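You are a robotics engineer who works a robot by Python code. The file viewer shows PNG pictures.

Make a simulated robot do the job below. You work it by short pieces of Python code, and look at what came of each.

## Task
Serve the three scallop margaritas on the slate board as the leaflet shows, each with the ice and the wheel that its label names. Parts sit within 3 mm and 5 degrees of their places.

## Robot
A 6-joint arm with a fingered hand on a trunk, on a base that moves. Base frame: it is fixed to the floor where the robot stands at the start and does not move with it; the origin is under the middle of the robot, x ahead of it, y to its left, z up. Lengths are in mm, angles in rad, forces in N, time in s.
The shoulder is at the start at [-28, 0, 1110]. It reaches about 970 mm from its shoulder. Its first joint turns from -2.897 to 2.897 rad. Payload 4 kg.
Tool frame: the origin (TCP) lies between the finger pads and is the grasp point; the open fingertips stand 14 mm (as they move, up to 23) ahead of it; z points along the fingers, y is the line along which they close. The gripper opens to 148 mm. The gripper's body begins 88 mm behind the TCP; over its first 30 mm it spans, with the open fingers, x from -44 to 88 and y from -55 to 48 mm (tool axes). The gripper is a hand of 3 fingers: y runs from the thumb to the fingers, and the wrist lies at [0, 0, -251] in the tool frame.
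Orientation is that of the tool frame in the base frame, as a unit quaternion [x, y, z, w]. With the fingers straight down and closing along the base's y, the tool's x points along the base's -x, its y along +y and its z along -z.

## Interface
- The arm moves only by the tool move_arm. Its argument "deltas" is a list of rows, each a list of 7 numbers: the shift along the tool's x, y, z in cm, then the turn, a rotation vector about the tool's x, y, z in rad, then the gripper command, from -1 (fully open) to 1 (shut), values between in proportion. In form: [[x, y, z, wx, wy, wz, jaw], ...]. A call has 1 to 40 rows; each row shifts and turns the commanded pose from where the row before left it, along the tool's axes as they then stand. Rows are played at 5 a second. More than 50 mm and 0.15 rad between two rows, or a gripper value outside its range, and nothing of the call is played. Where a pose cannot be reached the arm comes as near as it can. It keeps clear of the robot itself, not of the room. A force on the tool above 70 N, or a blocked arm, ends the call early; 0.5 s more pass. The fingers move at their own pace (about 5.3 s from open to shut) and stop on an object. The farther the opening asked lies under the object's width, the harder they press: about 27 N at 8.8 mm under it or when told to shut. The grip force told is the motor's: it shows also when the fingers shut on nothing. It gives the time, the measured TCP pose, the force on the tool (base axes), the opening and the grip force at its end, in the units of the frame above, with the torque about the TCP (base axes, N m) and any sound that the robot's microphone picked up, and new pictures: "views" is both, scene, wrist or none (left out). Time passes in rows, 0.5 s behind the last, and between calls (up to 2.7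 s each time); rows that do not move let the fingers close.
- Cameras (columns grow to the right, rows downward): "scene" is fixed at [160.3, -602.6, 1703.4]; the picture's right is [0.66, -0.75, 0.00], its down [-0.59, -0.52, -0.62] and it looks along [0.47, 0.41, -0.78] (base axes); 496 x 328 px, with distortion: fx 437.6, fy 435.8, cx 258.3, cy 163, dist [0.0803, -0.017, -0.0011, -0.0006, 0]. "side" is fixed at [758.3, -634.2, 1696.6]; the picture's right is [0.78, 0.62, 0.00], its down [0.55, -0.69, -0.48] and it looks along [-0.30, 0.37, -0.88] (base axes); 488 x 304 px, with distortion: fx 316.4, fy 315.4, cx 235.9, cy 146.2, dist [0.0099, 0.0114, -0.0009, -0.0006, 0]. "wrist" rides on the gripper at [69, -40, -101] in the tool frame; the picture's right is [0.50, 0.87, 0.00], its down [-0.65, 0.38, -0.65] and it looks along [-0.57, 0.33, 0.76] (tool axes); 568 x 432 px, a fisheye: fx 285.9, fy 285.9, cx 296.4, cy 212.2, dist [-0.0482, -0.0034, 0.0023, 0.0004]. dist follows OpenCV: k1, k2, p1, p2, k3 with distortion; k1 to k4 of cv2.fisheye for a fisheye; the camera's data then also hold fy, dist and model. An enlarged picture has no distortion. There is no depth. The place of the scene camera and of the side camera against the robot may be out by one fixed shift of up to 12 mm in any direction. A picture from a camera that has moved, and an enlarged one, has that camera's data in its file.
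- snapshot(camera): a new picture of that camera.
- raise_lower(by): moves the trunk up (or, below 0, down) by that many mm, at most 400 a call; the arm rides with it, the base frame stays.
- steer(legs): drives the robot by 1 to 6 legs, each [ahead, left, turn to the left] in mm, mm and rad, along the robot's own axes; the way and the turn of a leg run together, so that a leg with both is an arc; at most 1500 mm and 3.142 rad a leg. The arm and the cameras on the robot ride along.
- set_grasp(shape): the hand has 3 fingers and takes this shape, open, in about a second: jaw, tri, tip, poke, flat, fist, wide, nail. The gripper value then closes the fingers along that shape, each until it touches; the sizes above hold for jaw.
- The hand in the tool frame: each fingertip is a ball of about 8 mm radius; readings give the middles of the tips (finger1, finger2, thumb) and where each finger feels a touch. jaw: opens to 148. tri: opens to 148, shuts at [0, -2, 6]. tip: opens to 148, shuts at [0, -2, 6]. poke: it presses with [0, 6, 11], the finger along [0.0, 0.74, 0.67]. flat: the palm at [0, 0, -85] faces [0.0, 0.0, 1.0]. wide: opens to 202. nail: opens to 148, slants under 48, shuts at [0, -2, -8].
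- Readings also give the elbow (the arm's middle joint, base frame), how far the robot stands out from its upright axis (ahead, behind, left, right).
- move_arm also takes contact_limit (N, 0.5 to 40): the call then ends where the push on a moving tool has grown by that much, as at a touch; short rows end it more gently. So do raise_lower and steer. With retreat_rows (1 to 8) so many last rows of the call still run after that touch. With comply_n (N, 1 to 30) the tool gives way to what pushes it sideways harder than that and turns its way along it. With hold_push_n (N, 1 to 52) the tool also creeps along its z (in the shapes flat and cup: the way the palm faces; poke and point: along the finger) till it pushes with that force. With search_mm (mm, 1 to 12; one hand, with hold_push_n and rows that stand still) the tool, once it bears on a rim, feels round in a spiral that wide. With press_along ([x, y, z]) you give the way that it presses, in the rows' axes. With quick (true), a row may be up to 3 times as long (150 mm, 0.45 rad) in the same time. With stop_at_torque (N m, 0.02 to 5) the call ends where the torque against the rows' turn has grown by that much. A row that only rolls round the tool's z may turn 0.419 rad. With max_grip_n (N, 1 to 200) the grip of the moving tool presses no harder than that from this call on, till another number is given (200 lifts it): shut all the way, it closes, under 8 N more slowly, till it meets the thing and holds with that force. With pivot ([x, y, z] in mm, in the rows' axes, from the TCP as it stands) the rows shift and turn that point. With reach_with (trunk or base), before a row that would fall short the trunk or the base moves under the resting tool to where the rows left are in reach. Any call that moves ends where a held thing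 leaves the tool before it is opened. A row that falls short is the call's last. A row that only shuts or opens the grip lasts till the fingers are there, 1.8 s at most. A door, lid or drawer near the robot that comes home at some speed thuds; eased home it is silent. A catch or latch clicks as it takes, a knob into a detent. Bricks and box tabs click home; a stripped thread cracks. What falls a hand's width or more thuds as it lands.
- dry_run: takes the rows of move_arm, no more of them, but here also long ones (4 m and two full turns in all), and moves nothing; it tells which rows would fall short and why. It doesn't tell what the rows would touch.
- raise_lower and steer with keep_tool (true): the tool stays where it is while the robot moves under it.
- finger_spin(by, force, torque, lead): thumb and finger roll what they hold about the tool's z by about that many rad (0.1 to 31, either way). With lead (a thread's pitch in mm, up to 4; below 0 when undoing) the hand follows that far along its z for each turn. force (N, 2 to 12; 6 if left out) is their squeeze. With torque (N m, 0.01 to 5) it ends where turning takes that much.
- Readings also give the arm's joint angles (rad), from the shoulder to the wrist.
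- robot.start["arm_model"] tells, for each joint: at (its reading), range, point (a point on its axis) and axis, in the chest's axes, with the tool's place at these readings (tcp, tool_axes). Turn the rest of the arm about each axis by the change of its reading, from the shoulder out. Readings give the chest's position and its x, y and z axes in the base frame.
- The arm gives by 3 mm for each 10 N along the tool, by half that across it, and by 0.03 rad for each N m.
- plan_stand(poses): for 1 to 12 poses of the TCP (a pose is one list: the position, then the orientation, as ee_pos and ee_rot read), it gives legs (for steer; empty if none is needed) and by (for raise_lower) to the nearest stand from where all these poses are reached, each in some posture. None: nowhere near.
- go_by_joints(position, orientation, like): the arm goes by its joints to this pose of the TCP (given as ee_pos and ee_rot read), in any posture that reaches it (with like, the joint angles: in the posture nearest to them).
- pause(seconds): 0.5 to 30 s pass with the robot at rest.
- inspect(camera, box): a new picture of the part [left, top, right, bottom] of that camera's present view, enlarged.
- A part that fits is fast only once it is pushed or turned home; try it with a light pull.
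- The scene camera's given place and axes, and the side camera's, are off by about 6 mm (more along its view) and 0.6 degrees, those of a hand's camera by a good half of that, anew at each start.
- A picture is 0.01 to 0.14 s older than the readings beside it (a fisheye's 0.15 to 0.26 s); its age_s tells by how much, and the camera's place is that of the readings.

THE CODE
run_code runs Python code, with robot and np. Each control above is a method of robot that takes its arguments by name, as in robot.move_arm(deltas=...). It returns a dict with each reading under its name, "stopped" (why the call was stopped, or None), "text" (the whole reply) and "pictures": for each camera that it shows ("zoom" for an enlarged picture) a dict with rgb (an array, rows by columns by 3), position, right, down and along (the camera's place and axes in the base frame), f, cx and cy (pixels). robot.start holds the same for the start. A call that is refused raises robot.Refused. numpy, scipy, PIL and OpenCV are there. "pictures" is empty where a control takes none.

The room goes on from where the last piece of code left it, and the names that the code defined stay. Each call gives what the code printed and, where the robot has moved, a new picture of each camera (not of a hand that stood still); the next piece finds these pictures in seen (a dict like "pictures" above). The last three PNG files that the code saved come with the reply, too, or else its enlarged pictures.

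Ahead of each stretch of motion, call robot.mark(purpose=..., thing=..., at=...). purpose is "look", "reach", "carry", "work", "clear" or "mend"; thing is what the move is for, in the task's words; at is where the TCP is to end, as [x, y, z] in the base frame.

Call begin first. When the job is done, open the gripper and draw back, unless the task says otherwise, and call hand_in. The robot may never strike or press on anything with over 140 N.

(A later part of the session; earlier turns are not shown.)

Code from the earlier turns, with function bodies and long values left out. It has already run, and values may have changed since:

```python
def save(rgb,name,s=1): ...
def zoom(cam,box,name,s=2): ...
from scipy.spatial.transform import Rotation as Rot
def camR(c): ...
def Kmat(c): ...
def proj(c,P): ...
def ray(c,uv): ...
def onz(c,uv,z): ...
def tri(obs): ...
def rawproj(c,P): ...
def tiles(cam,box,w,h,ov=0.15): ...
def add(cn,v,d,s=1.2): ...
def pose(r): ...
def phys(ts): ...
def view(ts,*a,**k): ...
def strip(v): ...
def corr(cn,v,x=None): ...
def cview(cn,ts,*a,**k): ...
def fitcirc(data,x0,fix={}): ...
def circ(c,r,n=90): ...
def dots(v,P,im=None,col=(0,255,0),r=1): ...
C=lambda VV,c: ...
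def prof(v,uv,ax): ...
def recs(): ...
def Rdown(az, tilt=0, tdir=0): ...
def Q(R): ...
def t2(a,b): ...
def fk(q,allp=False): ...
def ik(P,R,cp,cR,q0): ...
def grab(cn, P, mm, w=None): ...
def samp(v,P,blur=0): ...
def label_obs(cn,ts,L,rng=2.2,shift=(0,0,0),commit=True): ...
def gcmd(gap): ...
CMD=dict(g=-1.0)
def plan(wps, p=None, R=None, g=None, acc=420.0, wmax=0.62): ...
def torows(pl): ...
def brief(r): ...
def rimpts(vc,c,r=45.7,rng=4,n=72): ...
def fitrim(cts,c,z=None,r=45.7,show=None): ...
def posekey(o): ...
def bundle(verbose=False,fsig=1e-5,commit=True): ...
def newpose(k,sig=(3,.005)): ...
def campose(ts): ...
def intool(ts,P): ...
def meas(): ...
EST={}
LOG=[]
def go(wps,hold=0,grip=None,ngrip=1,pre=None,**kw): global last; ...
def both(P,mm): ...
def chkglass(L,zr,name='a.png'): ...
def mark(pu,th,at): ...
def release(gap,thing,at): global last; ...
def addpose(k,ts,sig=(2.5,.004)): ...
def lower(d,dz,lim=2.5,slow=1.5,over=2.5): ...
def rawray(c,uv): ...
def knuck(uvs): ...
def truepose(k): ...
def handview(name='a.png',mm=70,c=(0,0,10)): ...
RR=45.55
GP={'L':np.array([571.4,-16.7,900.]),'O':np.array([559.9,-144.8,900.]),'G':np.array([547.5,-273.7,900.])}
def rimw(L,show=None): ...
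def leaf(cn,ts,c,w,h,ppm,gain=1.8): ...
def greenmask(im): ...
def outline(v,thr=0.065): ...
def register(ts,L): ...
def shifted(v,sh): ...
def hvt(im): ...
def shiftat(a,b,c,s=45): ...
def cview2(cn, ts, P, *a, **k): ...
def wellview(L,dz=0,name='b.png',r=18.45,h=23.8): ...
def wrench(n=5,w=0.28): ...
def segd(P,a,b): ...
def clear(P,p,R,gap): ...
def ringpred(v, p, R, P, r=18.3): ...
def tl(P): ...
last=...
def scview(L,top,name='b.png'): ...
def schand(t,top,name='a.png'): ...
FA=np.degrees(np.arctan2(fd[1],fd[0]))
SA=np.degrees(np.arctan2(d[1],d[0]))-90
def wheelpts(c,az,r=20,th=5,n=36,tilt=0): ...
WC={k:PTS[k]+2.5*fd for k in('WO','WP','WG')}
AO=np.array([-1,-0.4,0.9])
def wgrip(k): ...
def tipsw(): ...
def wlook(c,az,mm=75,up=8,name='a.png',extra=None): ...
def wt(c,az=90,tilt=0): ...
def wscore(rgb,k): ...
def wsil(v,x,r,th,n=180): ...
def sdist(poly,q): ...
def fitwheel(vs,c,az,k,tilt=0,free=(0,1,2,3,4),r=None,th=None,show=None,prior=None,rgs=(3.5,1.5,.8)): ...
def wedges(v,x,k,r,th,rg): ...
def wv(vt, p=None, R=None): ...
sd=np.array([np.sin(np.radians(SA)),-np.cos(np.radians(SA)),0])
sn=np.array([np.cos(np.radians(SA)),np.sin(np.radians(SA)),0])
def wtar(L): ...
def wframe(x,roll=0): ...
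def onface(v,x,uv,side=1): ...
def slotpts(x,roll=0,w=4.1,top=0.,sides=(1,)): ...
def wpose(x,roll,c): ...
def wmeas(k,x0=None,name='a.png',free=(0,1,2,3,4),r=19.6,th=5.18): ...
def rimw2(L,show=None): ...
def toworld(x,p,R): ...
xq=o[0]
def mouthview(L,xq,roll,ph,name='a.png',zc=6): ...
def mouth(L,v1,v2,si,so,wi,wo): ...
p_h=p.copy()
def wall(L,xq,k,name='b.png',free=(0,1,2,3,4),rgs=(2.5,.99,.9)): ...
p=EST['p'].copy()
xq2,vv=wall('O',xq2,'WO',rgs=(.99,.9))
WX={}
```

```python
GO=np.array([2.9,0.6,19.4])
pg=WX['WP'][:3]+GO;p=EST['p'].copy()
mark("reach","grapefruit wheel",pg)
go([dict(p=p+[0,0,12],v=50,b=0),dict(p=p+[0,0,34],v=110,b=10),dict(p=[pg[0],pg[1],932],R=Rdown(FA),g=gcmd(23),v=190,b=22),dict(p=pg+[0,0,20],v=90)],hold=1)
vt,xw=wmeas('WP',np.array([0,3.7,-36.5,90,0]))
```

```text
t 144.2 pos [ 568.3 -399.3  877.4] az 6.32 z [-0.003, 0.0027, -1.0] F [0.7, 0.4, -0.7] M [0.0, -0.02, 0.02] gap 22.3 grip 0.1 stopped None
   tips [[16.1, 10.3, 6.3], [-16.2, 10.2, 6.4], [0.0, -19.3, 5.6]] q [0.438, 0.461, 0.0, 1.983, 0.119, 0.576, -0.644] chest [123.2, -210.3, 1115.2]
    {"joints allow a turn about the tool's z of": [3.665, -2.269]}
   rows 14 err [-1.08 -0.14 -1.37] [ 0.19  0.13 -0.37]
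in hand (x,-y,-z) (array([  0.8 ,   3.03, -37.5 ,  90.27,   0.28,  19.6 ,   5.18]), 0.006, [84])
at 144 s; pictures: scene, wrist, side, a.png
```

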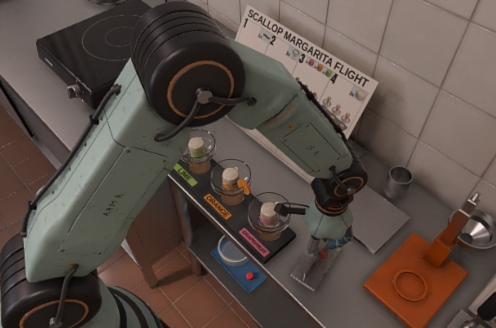

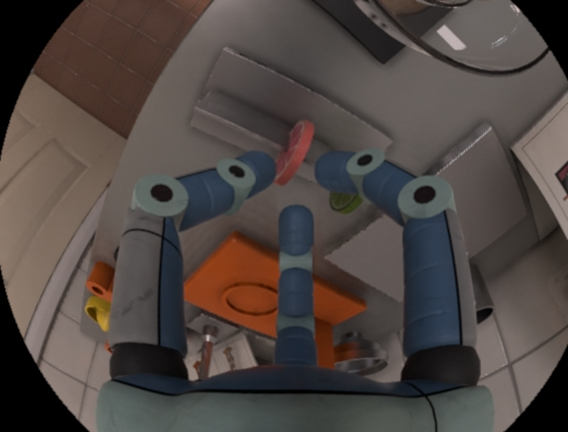

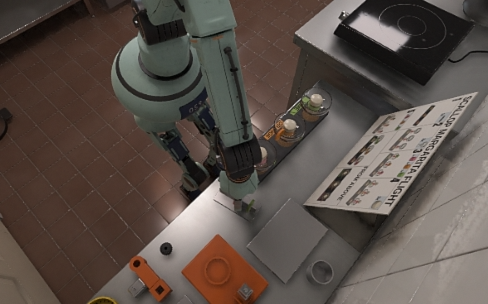

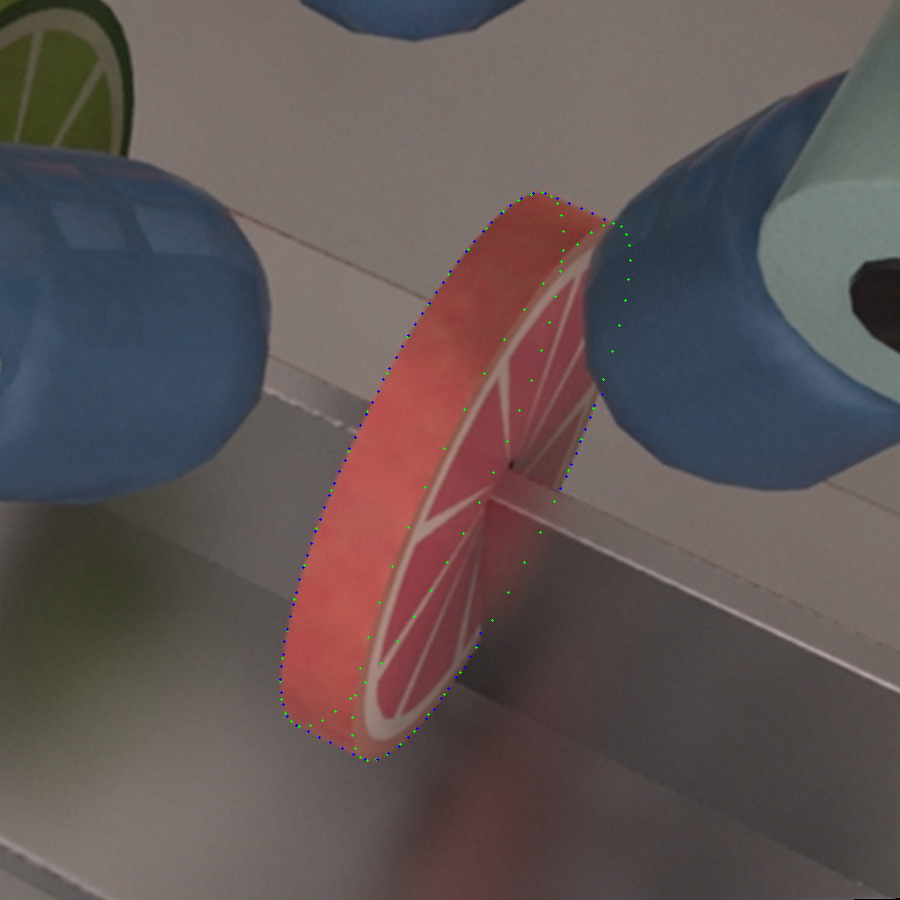

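```python
pg=EST['p']+EST['R']@np.array([0.8,0.6,0])-[0,0,19.2];print(pg)
go([dict(p=pg+[0,0,13],R=Rdown(6.7),v=25,b=4),dict(p=pg,v=25)],contact_limit=3)
print(last.get('touch'))
vt,xw=wmeas('WP',np.array([0,3.7,-16.5,90,0]),name='b.png')
if not last['stopped'] and abs(xw[1]-3.8)<1.2 and abs(xw[0])<1.5 and -18.6<xw[2]<-15:
    last=robot.move_arm(deltas=[[0]*6+[1]]*2,max_grip_n=4);CMD['g']=1;brief(last)
    vt,xw=wmeas('WP',xw)
```

```text
[ 569.66 -398.77  859.28]
t 145.6 pos [ 569.  -399.9  859. ] az 6.81 z [-0.0032, 0.0055, -1.0] F [-0.4, 0.9, 1.5] M [0.02, 0.0, -0.02] gap 22.3 grip 0.0 stopped None
   tips [[16.1, 10.3, 6.3], [-16.2, 10.2, 6.4], [0.0, -19.3, 5.6]] q [0.433, 0.503, 0.0, 1.983, 0.126, 0.532, -0.656] chest [123.1, -210.3, 1115.2]
    {"joints allow a turn about the tool's z of": [3.665, -2.269]}
   rows 5 err [-0.02 -0.91 -0.88] [0.22 0.12 0.15]
None
in hand (x,-y,-z) (array([ -0.05,   3.62, -16.75,  89.95,   0.28,  19.6 ,   5.18]), 0.006, [89])
t 147.5 pos [ 568.9 -399.8  859.2] az 6.81 z [-0.0017, 0.0042, -1.0] F [0.5, -0.4, -0.4] M [0.01, 0.02, 0.02] gap 6.3 grip 4.1 stopped None
   tips [[8.2, 6.3, 5.6], [-7.7, 6.7, 6.2], [-0.3, -12.4, 6.2]] q [0.433, 0.501, 0.0, 1.983, 0.126, 0.532, -0.656] chest [123.1, -210.3, 1115.2]
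    {'mean force': [-0.04, -0.11, 0.25], 'touch': [[7.5, 0.4, 5.0], [-5.1, 0.2, 5.8], [0.5, -6.0, 6.7]], "joints allow a turn about the tool's z of": [3.665, -2.269]}
in hand (x,-y,-z) (array([ -0.28,   3.29, -15.38,  89.92,   3.08,  19.6 ,   5.18]), 0.023, [70])
at 148 s; pictures: scene, wrist, side, b.png, a.png
```

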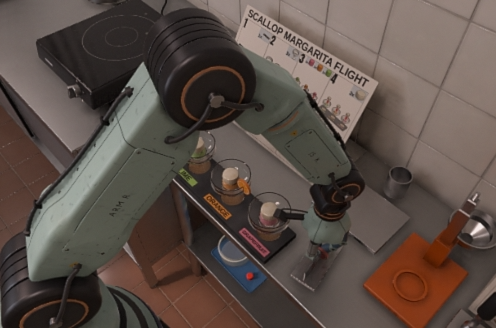

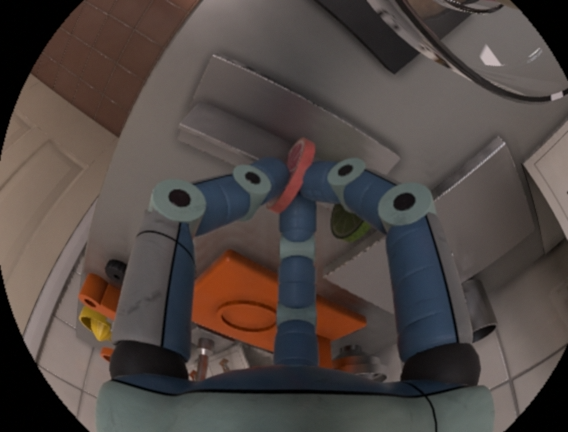

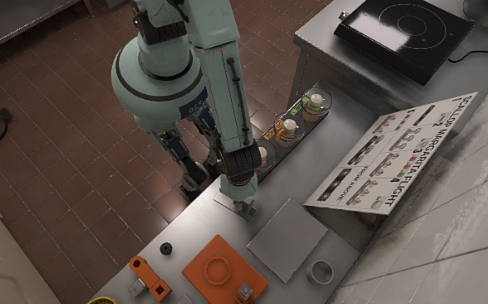

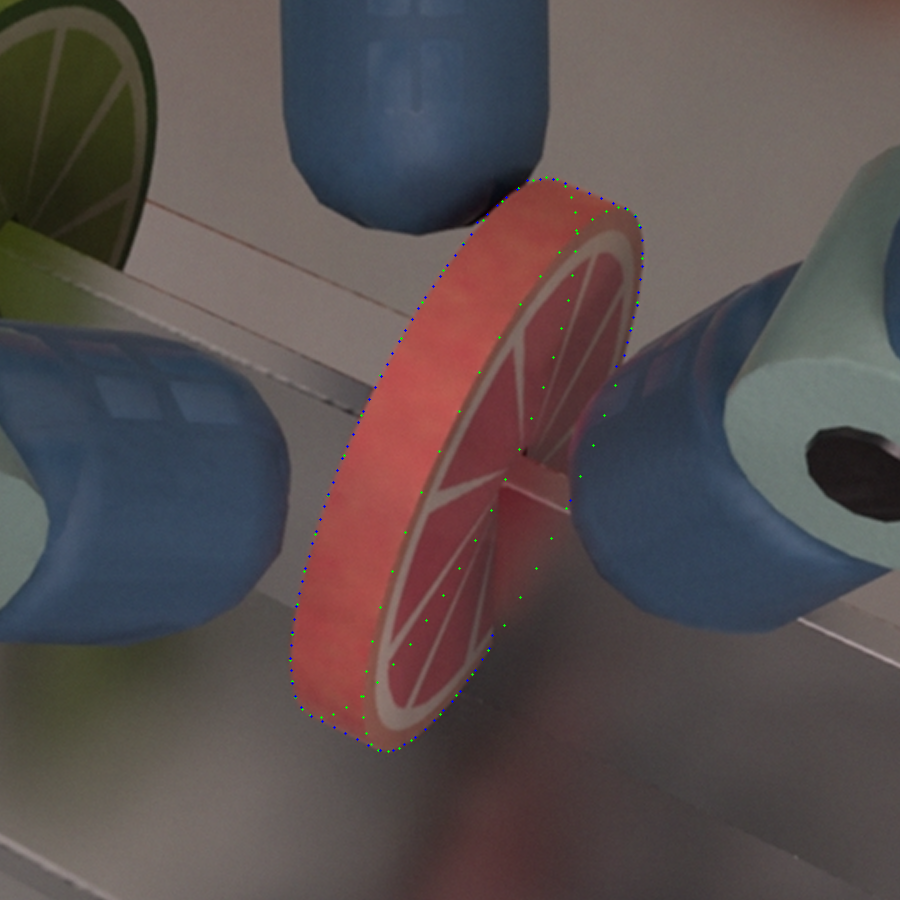

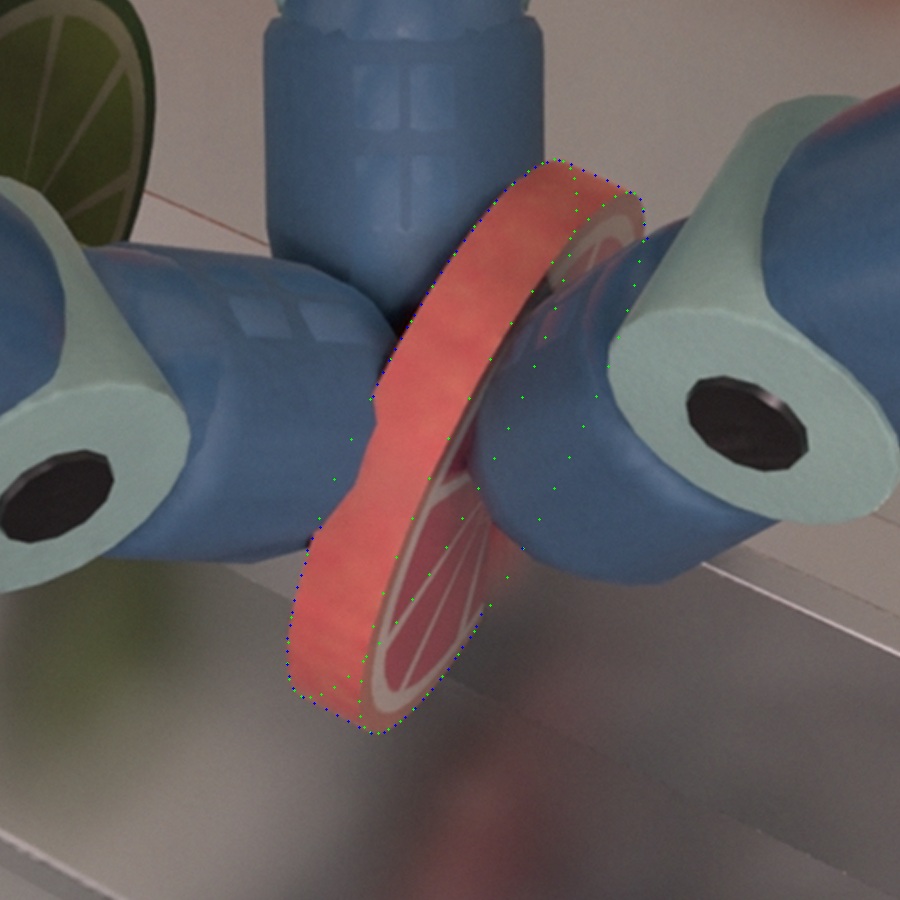

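```python
ctr=both(GP['G'],130);o=fitrim(ctr,GP['G'],r=RR,z=899.9);print(o,GP['G']);
if o[1]<.45: GP['G']=o[0][:3]
xe=np.array([-1.3,3.7,-16,88,3.5,19.9,5.2])
pt,Rt=wpose(xe,1.3,wtar('G')+[0,0,19.6+7]);print(pt)
mark("carry","grapefruit wheel",pt-[0,0,24.5])
p=EST['p'].copy()
wps=[dict(p=p+[0,0,22],v=40,b=0),dict(p=[p[0]-1,p[1]+4,954],v=140,b=35),dict(p=[pt[0],pt[1],954],R=Rt,v=140,b=10),dict(p=pt,v=40)]
pl=plan(wps,EST['p'],EST['R']);print(np.round(pl[0],0))
go(wps,hold=1);print(last.get('touch'))
vt,xw=wmeas('WP',xe)
```

```text
(array([ 546.86, -274.15,  899.9 ,   45.55]), 0.32, [67, 49]) [ 547.07 -273.76  899.9 ]
[ 546.37 -319.27  943.18]
[[ 570. -399.  859.]
 [ 570. -399.  865.]
 [ 570. -399.  873.]
 [ 570. -399.  880.]
 [ 569. -398.  895.]
 [ 569. -397.  922.]
 [ 566. -386.  946.]
 [ 559. -362.  954.]
 [ 552. -338.  954.]
 [ 548. -325.  953.]
 [ 547. -320.  948.]
 [ 546. -319.  943.]]
t 150.0 pos [ 546.8 -319.5  941.7] az -3.44 z [-0.0614, 0.0273, -0.9977] F [0.3, 0.1, -1.0] M [0.0, 0.03, -0.01] gap 6.4 grip 4.3 stopped None
   tips [[8.3, 5.2, 4.4], [-6.7, 5.4, 5.0], [-0.3, -12.4, 6.2]] q [0.288, 0.26, 0.0, 2.073, 0.073, 0.737, -0.281] chest [123.3, -210.3, 1115.2]
    {'touch': [[5.7, -0.5, 5.0], [-4.4, -0.3, 5.4], [0.0, -6.6, 6.3]], "joints allow a turn about the tool's z of": [3.316, -2.618]}
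   rows 12 err [ 0.33  0.38 -0.56] [-0.13  0.17 -0.28]
[[5.7, -0.5, 5.0], [-4.4, -0.3, 5.4], [0.0, -6.6, 6.3]]
in hand (x,-y,-z) (array([ -0.02,   3.39, -15.27,  90.91,   4.25,  19.6 ,   5.18]), 0.023, [72])
at 150 s; pictures: scene, wrist, side, a.png
```

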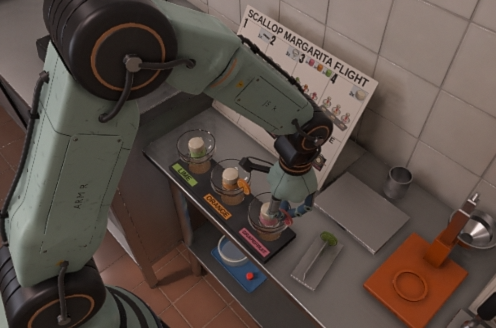

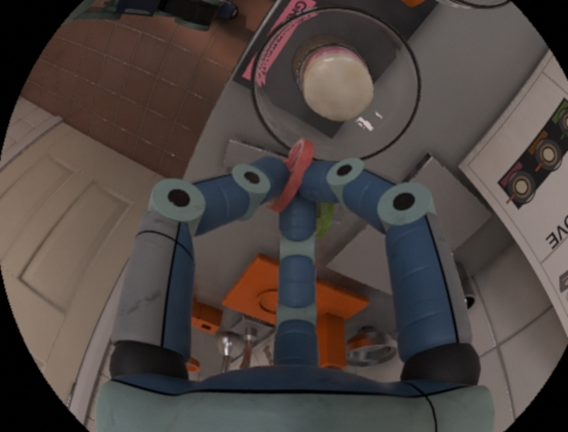

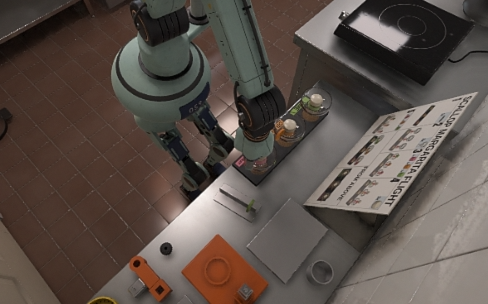

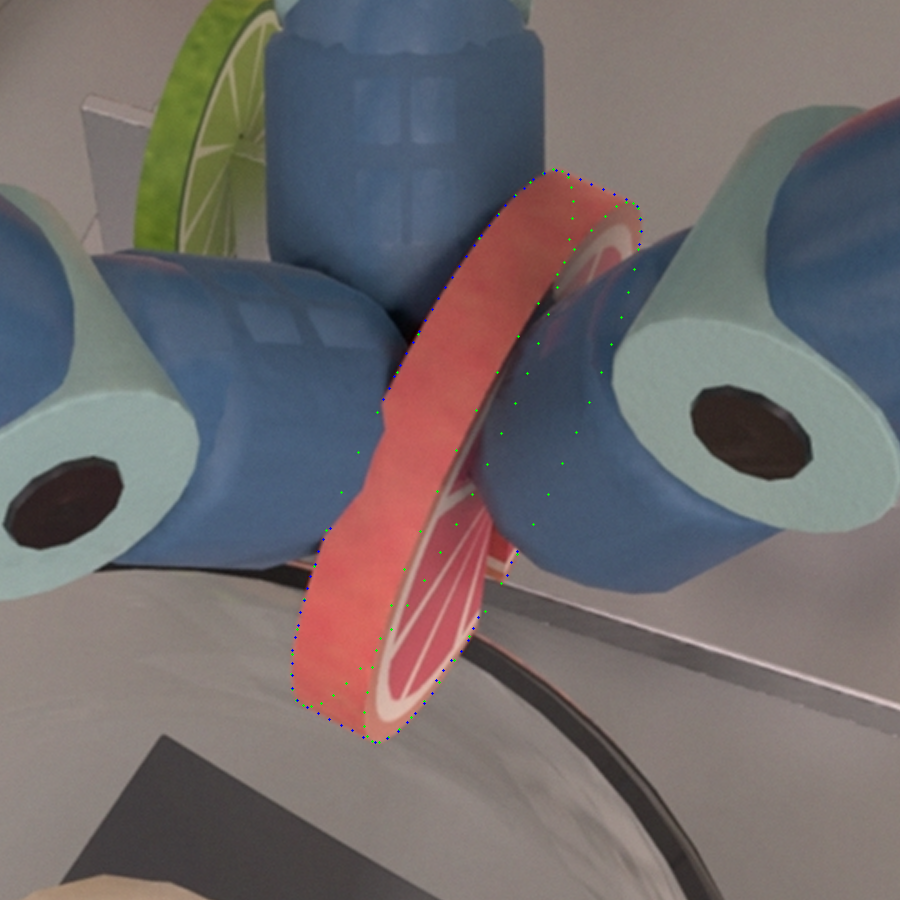

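```python
def hovermeas(L,k,vt,xw):
    ts,rim,rt=rimw2(L)
    ph=GP[L]-EST['R']@rt;print('TCP by rim',ph,EST['p']-AO)
    xq=toworld(xw,ph,EST['R']);vw=wv(vt,ph);xq[:3]=vw['position']+(xq[:3]-vw['position'])*20.0/19.6;xq[3]%=360;print(xq)
    vv=[cview2(cn,t_,xq[:3],60,(900,900),gain=1.6) for cn,t_ in both(xq[:3],70)]
    o=fitwheel(vv+[vw],xq[:3],xq[3],k,tilt=xq[4],free=(0,1,2,3,4,5,6),r=20,th=5.25,rgs=(.99,.9,.6,.4,.3),show='b.png');xq=o[0];d=xq[:3]-GP[L]
    print(o,'radial, across, above',np.round([d@sd,d@sn,d[2]],2),'yaw',round(o[0][3]-180-SA,2))
    return xq,ph
xq,ph=hovermeas('G','WP',vt,xw)
v1,v2=mouthview('G',xq,0,ph,zc=8)
```

```text
rim (array([ 547.16, -273.14,  899.53,   45.55]), 0.21, [66]) in tool [44.13  0.58 45.  ]
TCP by rim [ 546.37 -319.39  943.79] [ 547.49 -318.73  942.08]
[ 542.58 -320.15  926.29  177.51    0.76   19.6     5.18]
(array([ 542.67, -320.17,  925.05,  176.28,    0.71,   19.57,    4.87]), 0.05, [66, 22, 43]) radial, across, above [46.21  0.06 25.15] yaw 1.55
at 150 s; pictures: a.png
```

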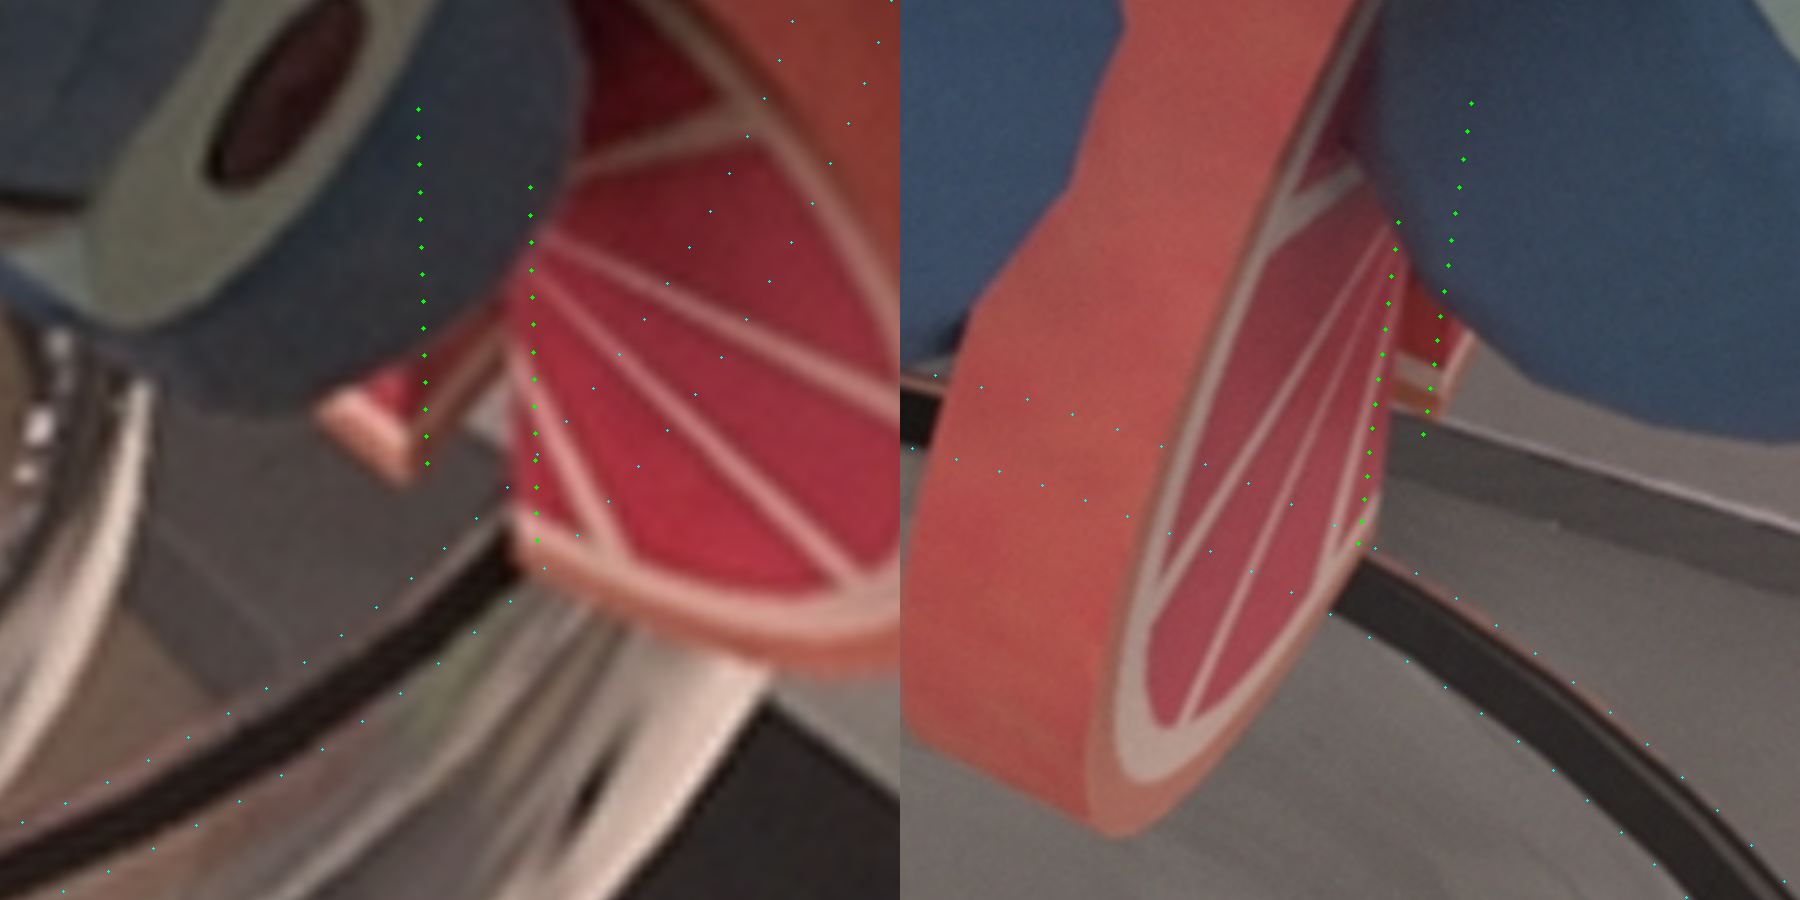

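```python
m=mouth('G',v1,v2,(404,487),(518,568),(1374,535),(1440,421))
def refit(L,k,m,az,tilt,vt,ph):
    c=GP[L]+sd*m[0]+sn*(m[1]+2.6-20*np.radians(tilt))+[0,0,m[2]+19.9];vw=wv(vt,ph)
    vv=[cview2(cn,t_,c,60,(900,900),gain=1.6) for cn,t_ in both(c,70)]
    for V,fr in(([vw],(0,1,3,4,5,6)),(vv[:1],(0,1,3,4,5,6)),(vv+[vw],(0,1,2,3,4,5,6))):
        o=fitwheel(V,c,az,k,tilt=tilt,free=fr,r=20,th=5.25,rgs=(.99,.9,.6,.4,.3),show='b.png');xq=o[0];d=xq[:3]-GP[L]
        print(o,'radial, across, above',np.round([d@sd,d@sn,d[2]],2),'yaw',round(o[0][3]-180-SA,2))
    return xq
xq=refit('G','WP',m,177.5,.76,vt,ph)
```

```text
[44.42 -2.9   5.86] [0.42 0.42]
[48.67 -2.76  5.83] [0.45 0.45]
mouth: radial, across, above [46.54 -2.83  5.85]
(array([ 542.72, -320.52,  925.65,  177.63,    0.92,   20.1 ,    5.41]), 0.019, [73]) radial, across, above [46.56  0.14 25.75] yaw 2.91
(array([ 541.87, -320.05,  925.65,  177.37,    0.17,   19.8 ,    5.21]), 0.023, [74]) radial, across, above [46.16 -0.75 25.75] yaw 2.64
(array([ 542.1 , -320.1 ,  926.3 ,  177.4 ,    0.87,   20.  ,    4.35]), 0.063, [68, 24, 42]) radial, across, above [46.2  -0.52 26.4 ] yaw 2.67
at 150 s; pictures: none, as the robot has not moved
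```

```python
def wcorr(c,dyaw,dtilt,droll,d):
    # turn about the wheel's centre c (bundle), then shift by d
    Q=Rot.from_rotvec(np.radians(dyaw)*np.array([0,0,1.])+np.radians(dtilt)*np.cross([0,0,1.],-sn)+np.radians(droll)*(-sn)).as_matrix()
    cc=np.array(c)+AO;return cc+Q@(EST['p']-cc)+d,Q@EST['R']
d=-sd*.95+sn*.1-[0,0,4.9]
p1,R1=wcorr(xq[:3],-2.7,-0.7,0,d);print(p1-EST['p'])
go([dict(p=p1,R=R1,v=12)])
xq[:3]+=d;xq[3]-=2.7;xq[4]-=.7;xq[6]=5.25
ts,rim,rt=rimw2('G');ph=GP['G']-EST['R']@rt;print(ph,EST['p']-AO)
v1,v2=mouthview('G',xq,0,ph,zc=5)
```

```text
[ 0.44  0.66 -4.97]
t 151.1 pos [ 546.8 -318.7  937.4] az -6.04 z [-0.0707, 0.0278, -0.9971] F [0.6, -0.7, 0.1] M [-0.01, 0.01, 0.01] gap 6.4 grip 4.0 stopped None
   tips [[8.3, 5.2, 4.4], [-6.7, 5.4, 5.0], [-0.3, -12.4, 6.2]] q [0.284, 0.274, 0.0, 2.068, 0.072, 0.737, -0.232] chest [123.2, -210.2, 1115.2]
    {'touch': [[6.3, 0.6, 4.9], [-5.6, -0.6, 6.6], [0.2, -6.3, 6.2]], "joints allow a turn about the tool's z of": [3.142, -2.793]}
   rows 3 err [-0.44 -0.05 -0.91] [-0.27 -0.01 -0.01]
rim (array([ 546.5 , -274.44,  900.11,   45.55]), 0.21, [63]) in tool [42.99 -1.58 37.71]
[ 546.52 -318.19  936.42] [ 547.77 -318.09  936.79]
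at 151 s; pictures: scene, wrist, side, a.png
```

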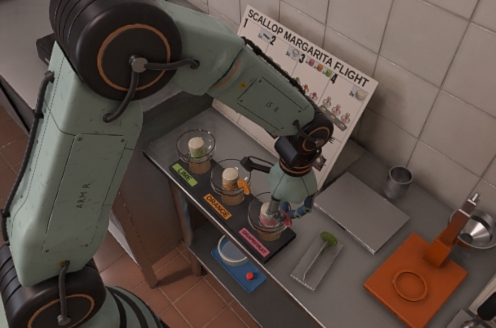

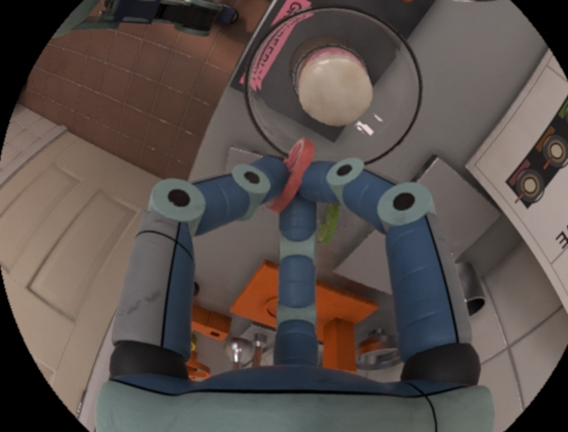

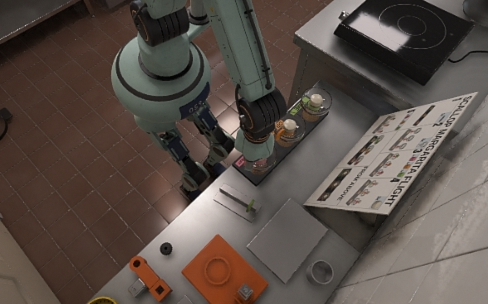

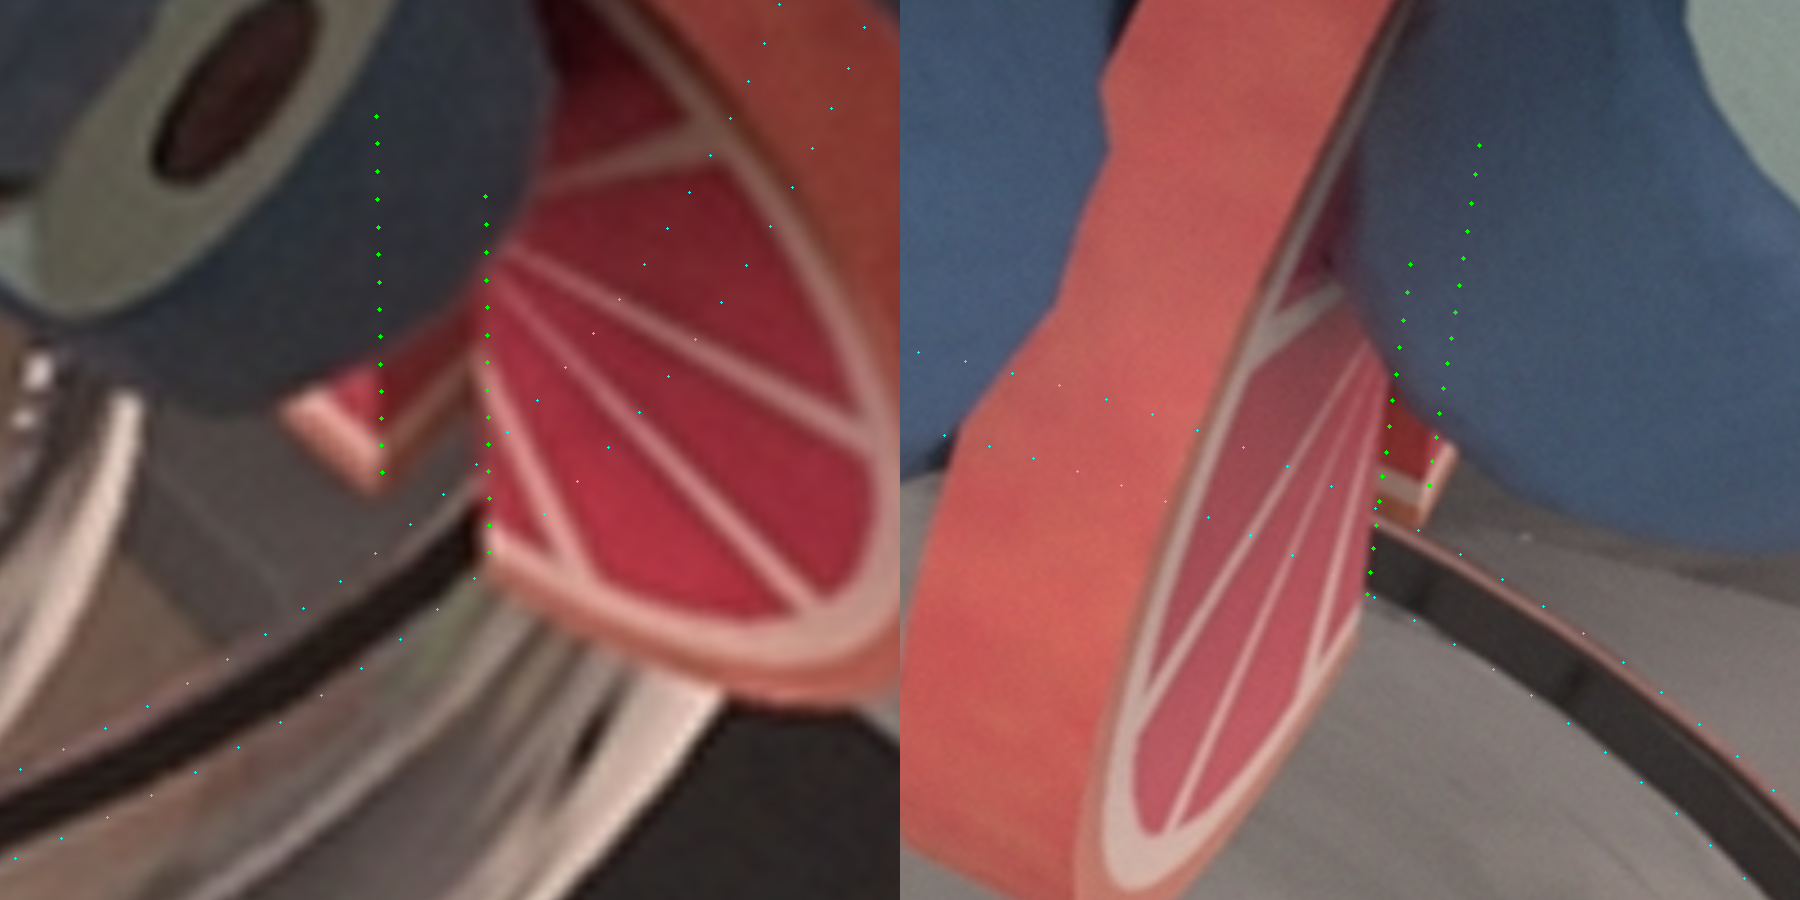

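```python
m=mouth('G',v1,v2,(372,500),(484,584),(1358,641),(1417,528))
if abs(m[0]-RR)<0.7:
    p=EST['p'].copy();p_h=p.copy();dr=np.clip(RR-m[0],-.5,.5);H=m[2]+19.9+.8
    go([dict(p=p+sd*dr*.7-[0,0,3.5],v=8,b=0),dict(p=p+sd*dr-[0,0,H-3],v=20,b=0),dict(p=p+sd*dr-[0,0,H+1],v=6)],contact_limit=1.8)
    print(last.get('touch'),EST['p']-p_h)
    xq2=np.r_[wtar('G')+sd*.4,174.7,0,19.9,5.2]
    xq2,vv=wall('G',xq2,'WP',rgs=(.99,.99,.9))
```

```text
[42.73 -3.01 -0.13] [0.08 0.08]
[46.97 -2.9  -0.3 ] [0.04 0.04]
mouth: radial, across, above [44.85 -2.95 -0.21]
at 151 s; pictures: none, as the robot has not moved
```

```python
p=EST['p'].copy();p_h=p.copy();dr=.7;H=m[2]+19.9+.8
go([dict(p=p+sd*dr+sn*.2-[0,0,1.2],v=6,b=0),dict(p=p+sd*dr+sn*.2-[0,0,4],v=8,b=0),dict(p=p+sd*dr+sn*.2-[0,0,H-3],v=20,b=0),dict(p=p+sd*dr+sn*.2-[0,0,H+1],v=6)],contact_limit=1.8)
print(last.get('touch'),EST['p']-p_h)
xq2=np.r_[wtar('G')+sd*.4,174.7,0,19.9,5.2]
xq2,vv=wall('G',xq2,'WP',rgs=(.99,.99,.9))
```

```text
t 153.7 pos [ 547.4 -319.6  917. ] az -6.04 z [-0.0707, 0.0278, -0.9971] F [0.9, -0.9, 2.2] M [0.0, -0.04, 0.0] gap 6.4 grip 3.8 stopped stopped in row 10: the force on the tool changed by as much as was asked; the commanded pose now lies on the row's line, as far along as the tool got
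   tips [[7.3, 5.2, 5.3], [-6.7, 5.4, 5.0], [-0.3, -12.4, 6.2]] q [0.286, 0.318, 0.0, 2.075, 0.077, 0.684, -0.239] chest [123.1, -210.3, 1115.2]
    {'touch': [[6.3, -0.4, 4.9], [-5.5, 0.6, 6.2], [-0.6, -6.1, 5.4]], "joints allow a turn about the tool's z of": [3.142, -2.793], 'stopped in row 10': "the force on the tool changed by as much as was asked; the commanded pose now lies on the row's line, as far along as the tool got"}
   rows 10 err [-0.3  -0.76  0.59] [-0.18  0.01  0.03]
[[6.3, -0.4, 4.9], [-5.5, 0.6, 6.2], [-0.6, -6.1, 5.4]] [ -0.16  -1.47 -20.89]
rim (array([ 546.72, -274.28,  899.99,   45.55]), 0.36, [51, 32]) [ 546.86 -274.15  899.9 ]
(array([ 543.14, -320.19,  899.64,  174.34,   -0.02,   19.9 ,    5.2 ]), 0.033, [68, 26]) radial, across, above [46.18  0.53 -0.26] yaw -0.39
at 154 s; pictures: scene, wrist, side, b.png
```

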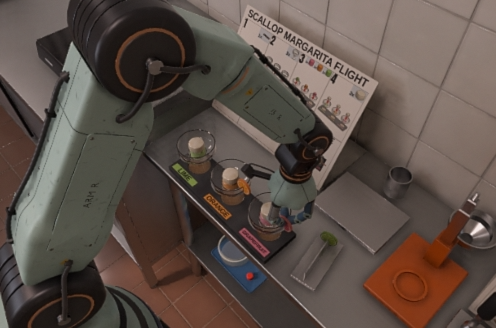

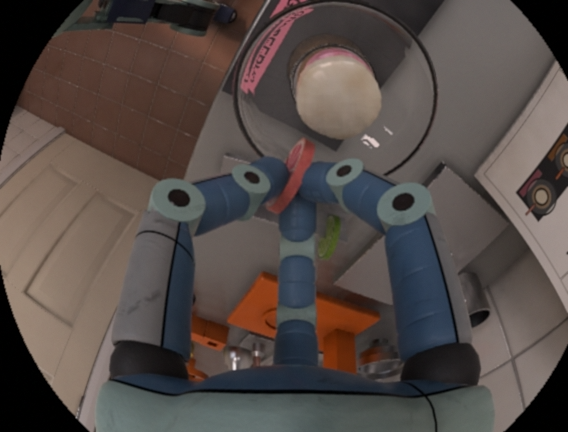

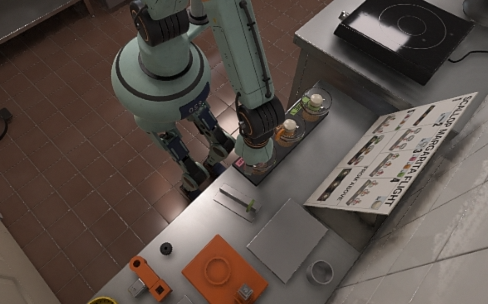

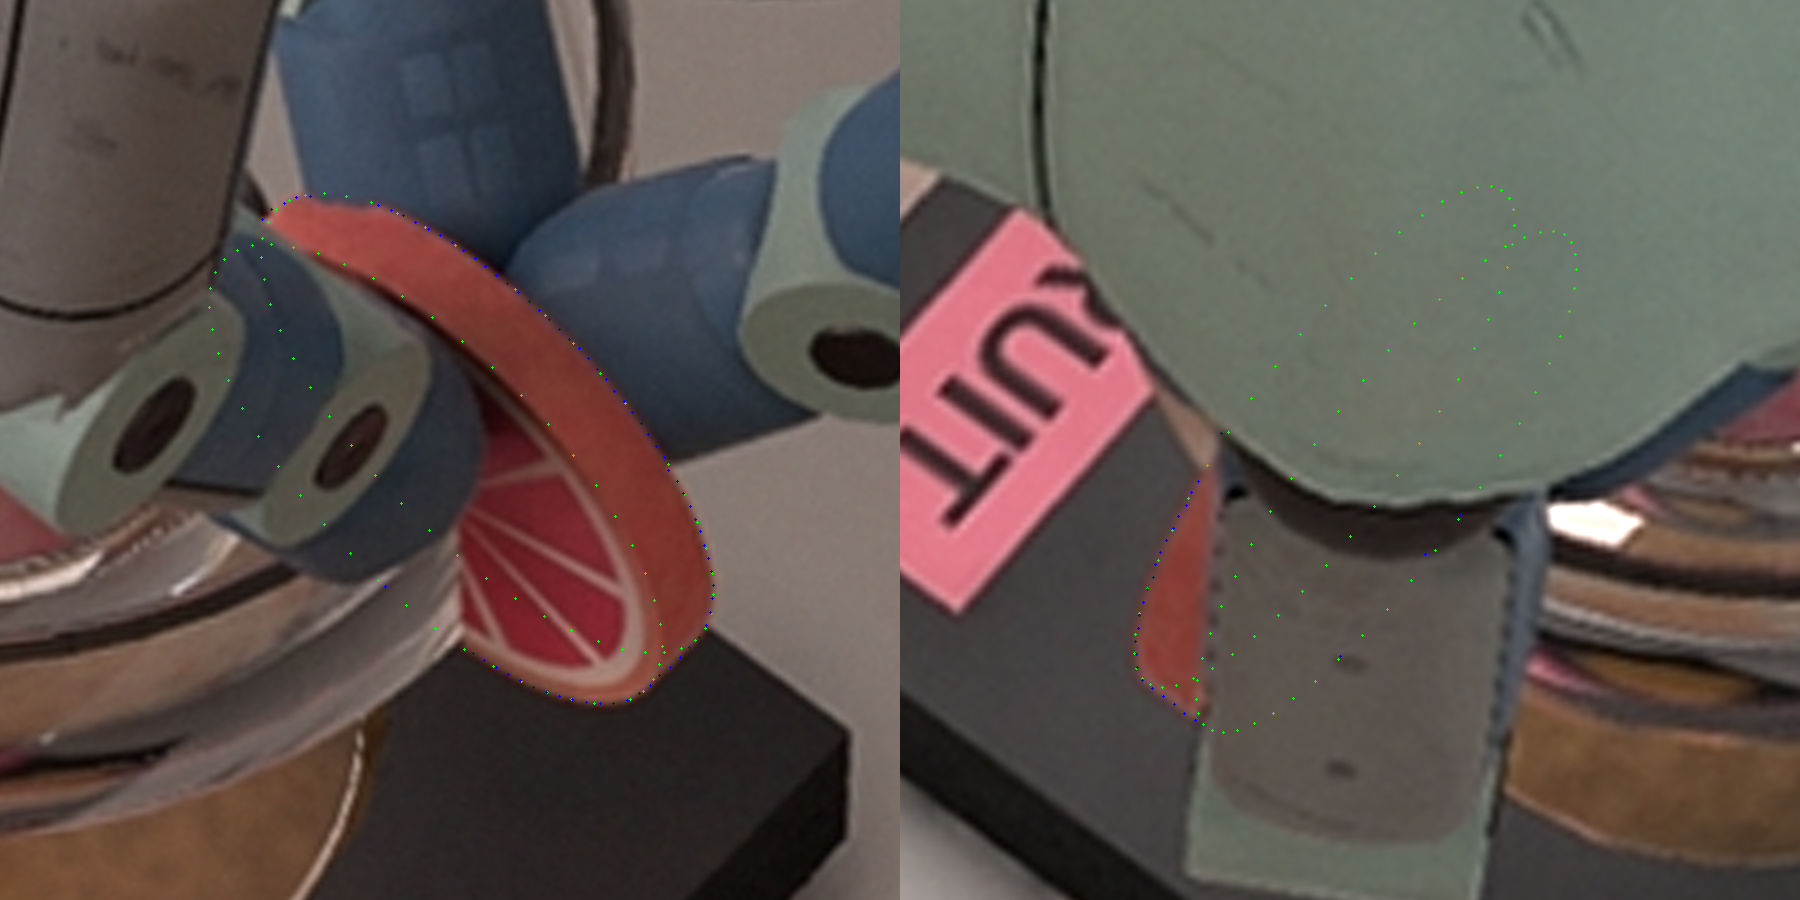

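```python
release(23,"grapefruit wheel",EST['p']+[0,0,30]);print(last.get('touch'))
xq2,vv=wall('G',xq2,'WP',rgs=(.99,.9))
vt,xw=wmeas('WP',xw)
```

```text
t 154.9 pos [ 547.3 -319.6  916.6] az -6.04 z [-0.0707, 0.0278, -0.9971] F [0.4, 0.3, -0.2] M [-0.01, 0.01, 0.05] gap 23.6 grip 0.1 stopped None
   tips [[17.0, 9.5, 5.8], [-16.8, 9.7, 5.6], [0.5, -19.0, 6.4]] q [0.286, 0.319, 0.0, 2.077, 0.077, 0.684, -0.239] chest [123.1, -210.3, 1115.2]
    {'mean force': [-0.05, 0.0, 0.78], "joints allow a turn about the tool's z of": [3.142, -2.793]}
None
rim (array([ 546.7 , -274.26,  900.11,   45.55]), 0.38, [51, 32]) [ 546.86 -274.15  899.9 ]
(array([ 542.99, -320.03,  899.59,  173.73,   -0.14,   19.9 ,    5.2 ]), 0.035, [83, 23]) radial, across, above [46.04  0.37 -0.31] yaw -0.99
in hand (x,-y,-z) (array([ -0.03,   3.56, -14.32,  89.78,   4.56,  19.6 ,   5.18]), 0.034, [100])
at 155 s; pictures: scene, wrist, side, b.png, a.png
```

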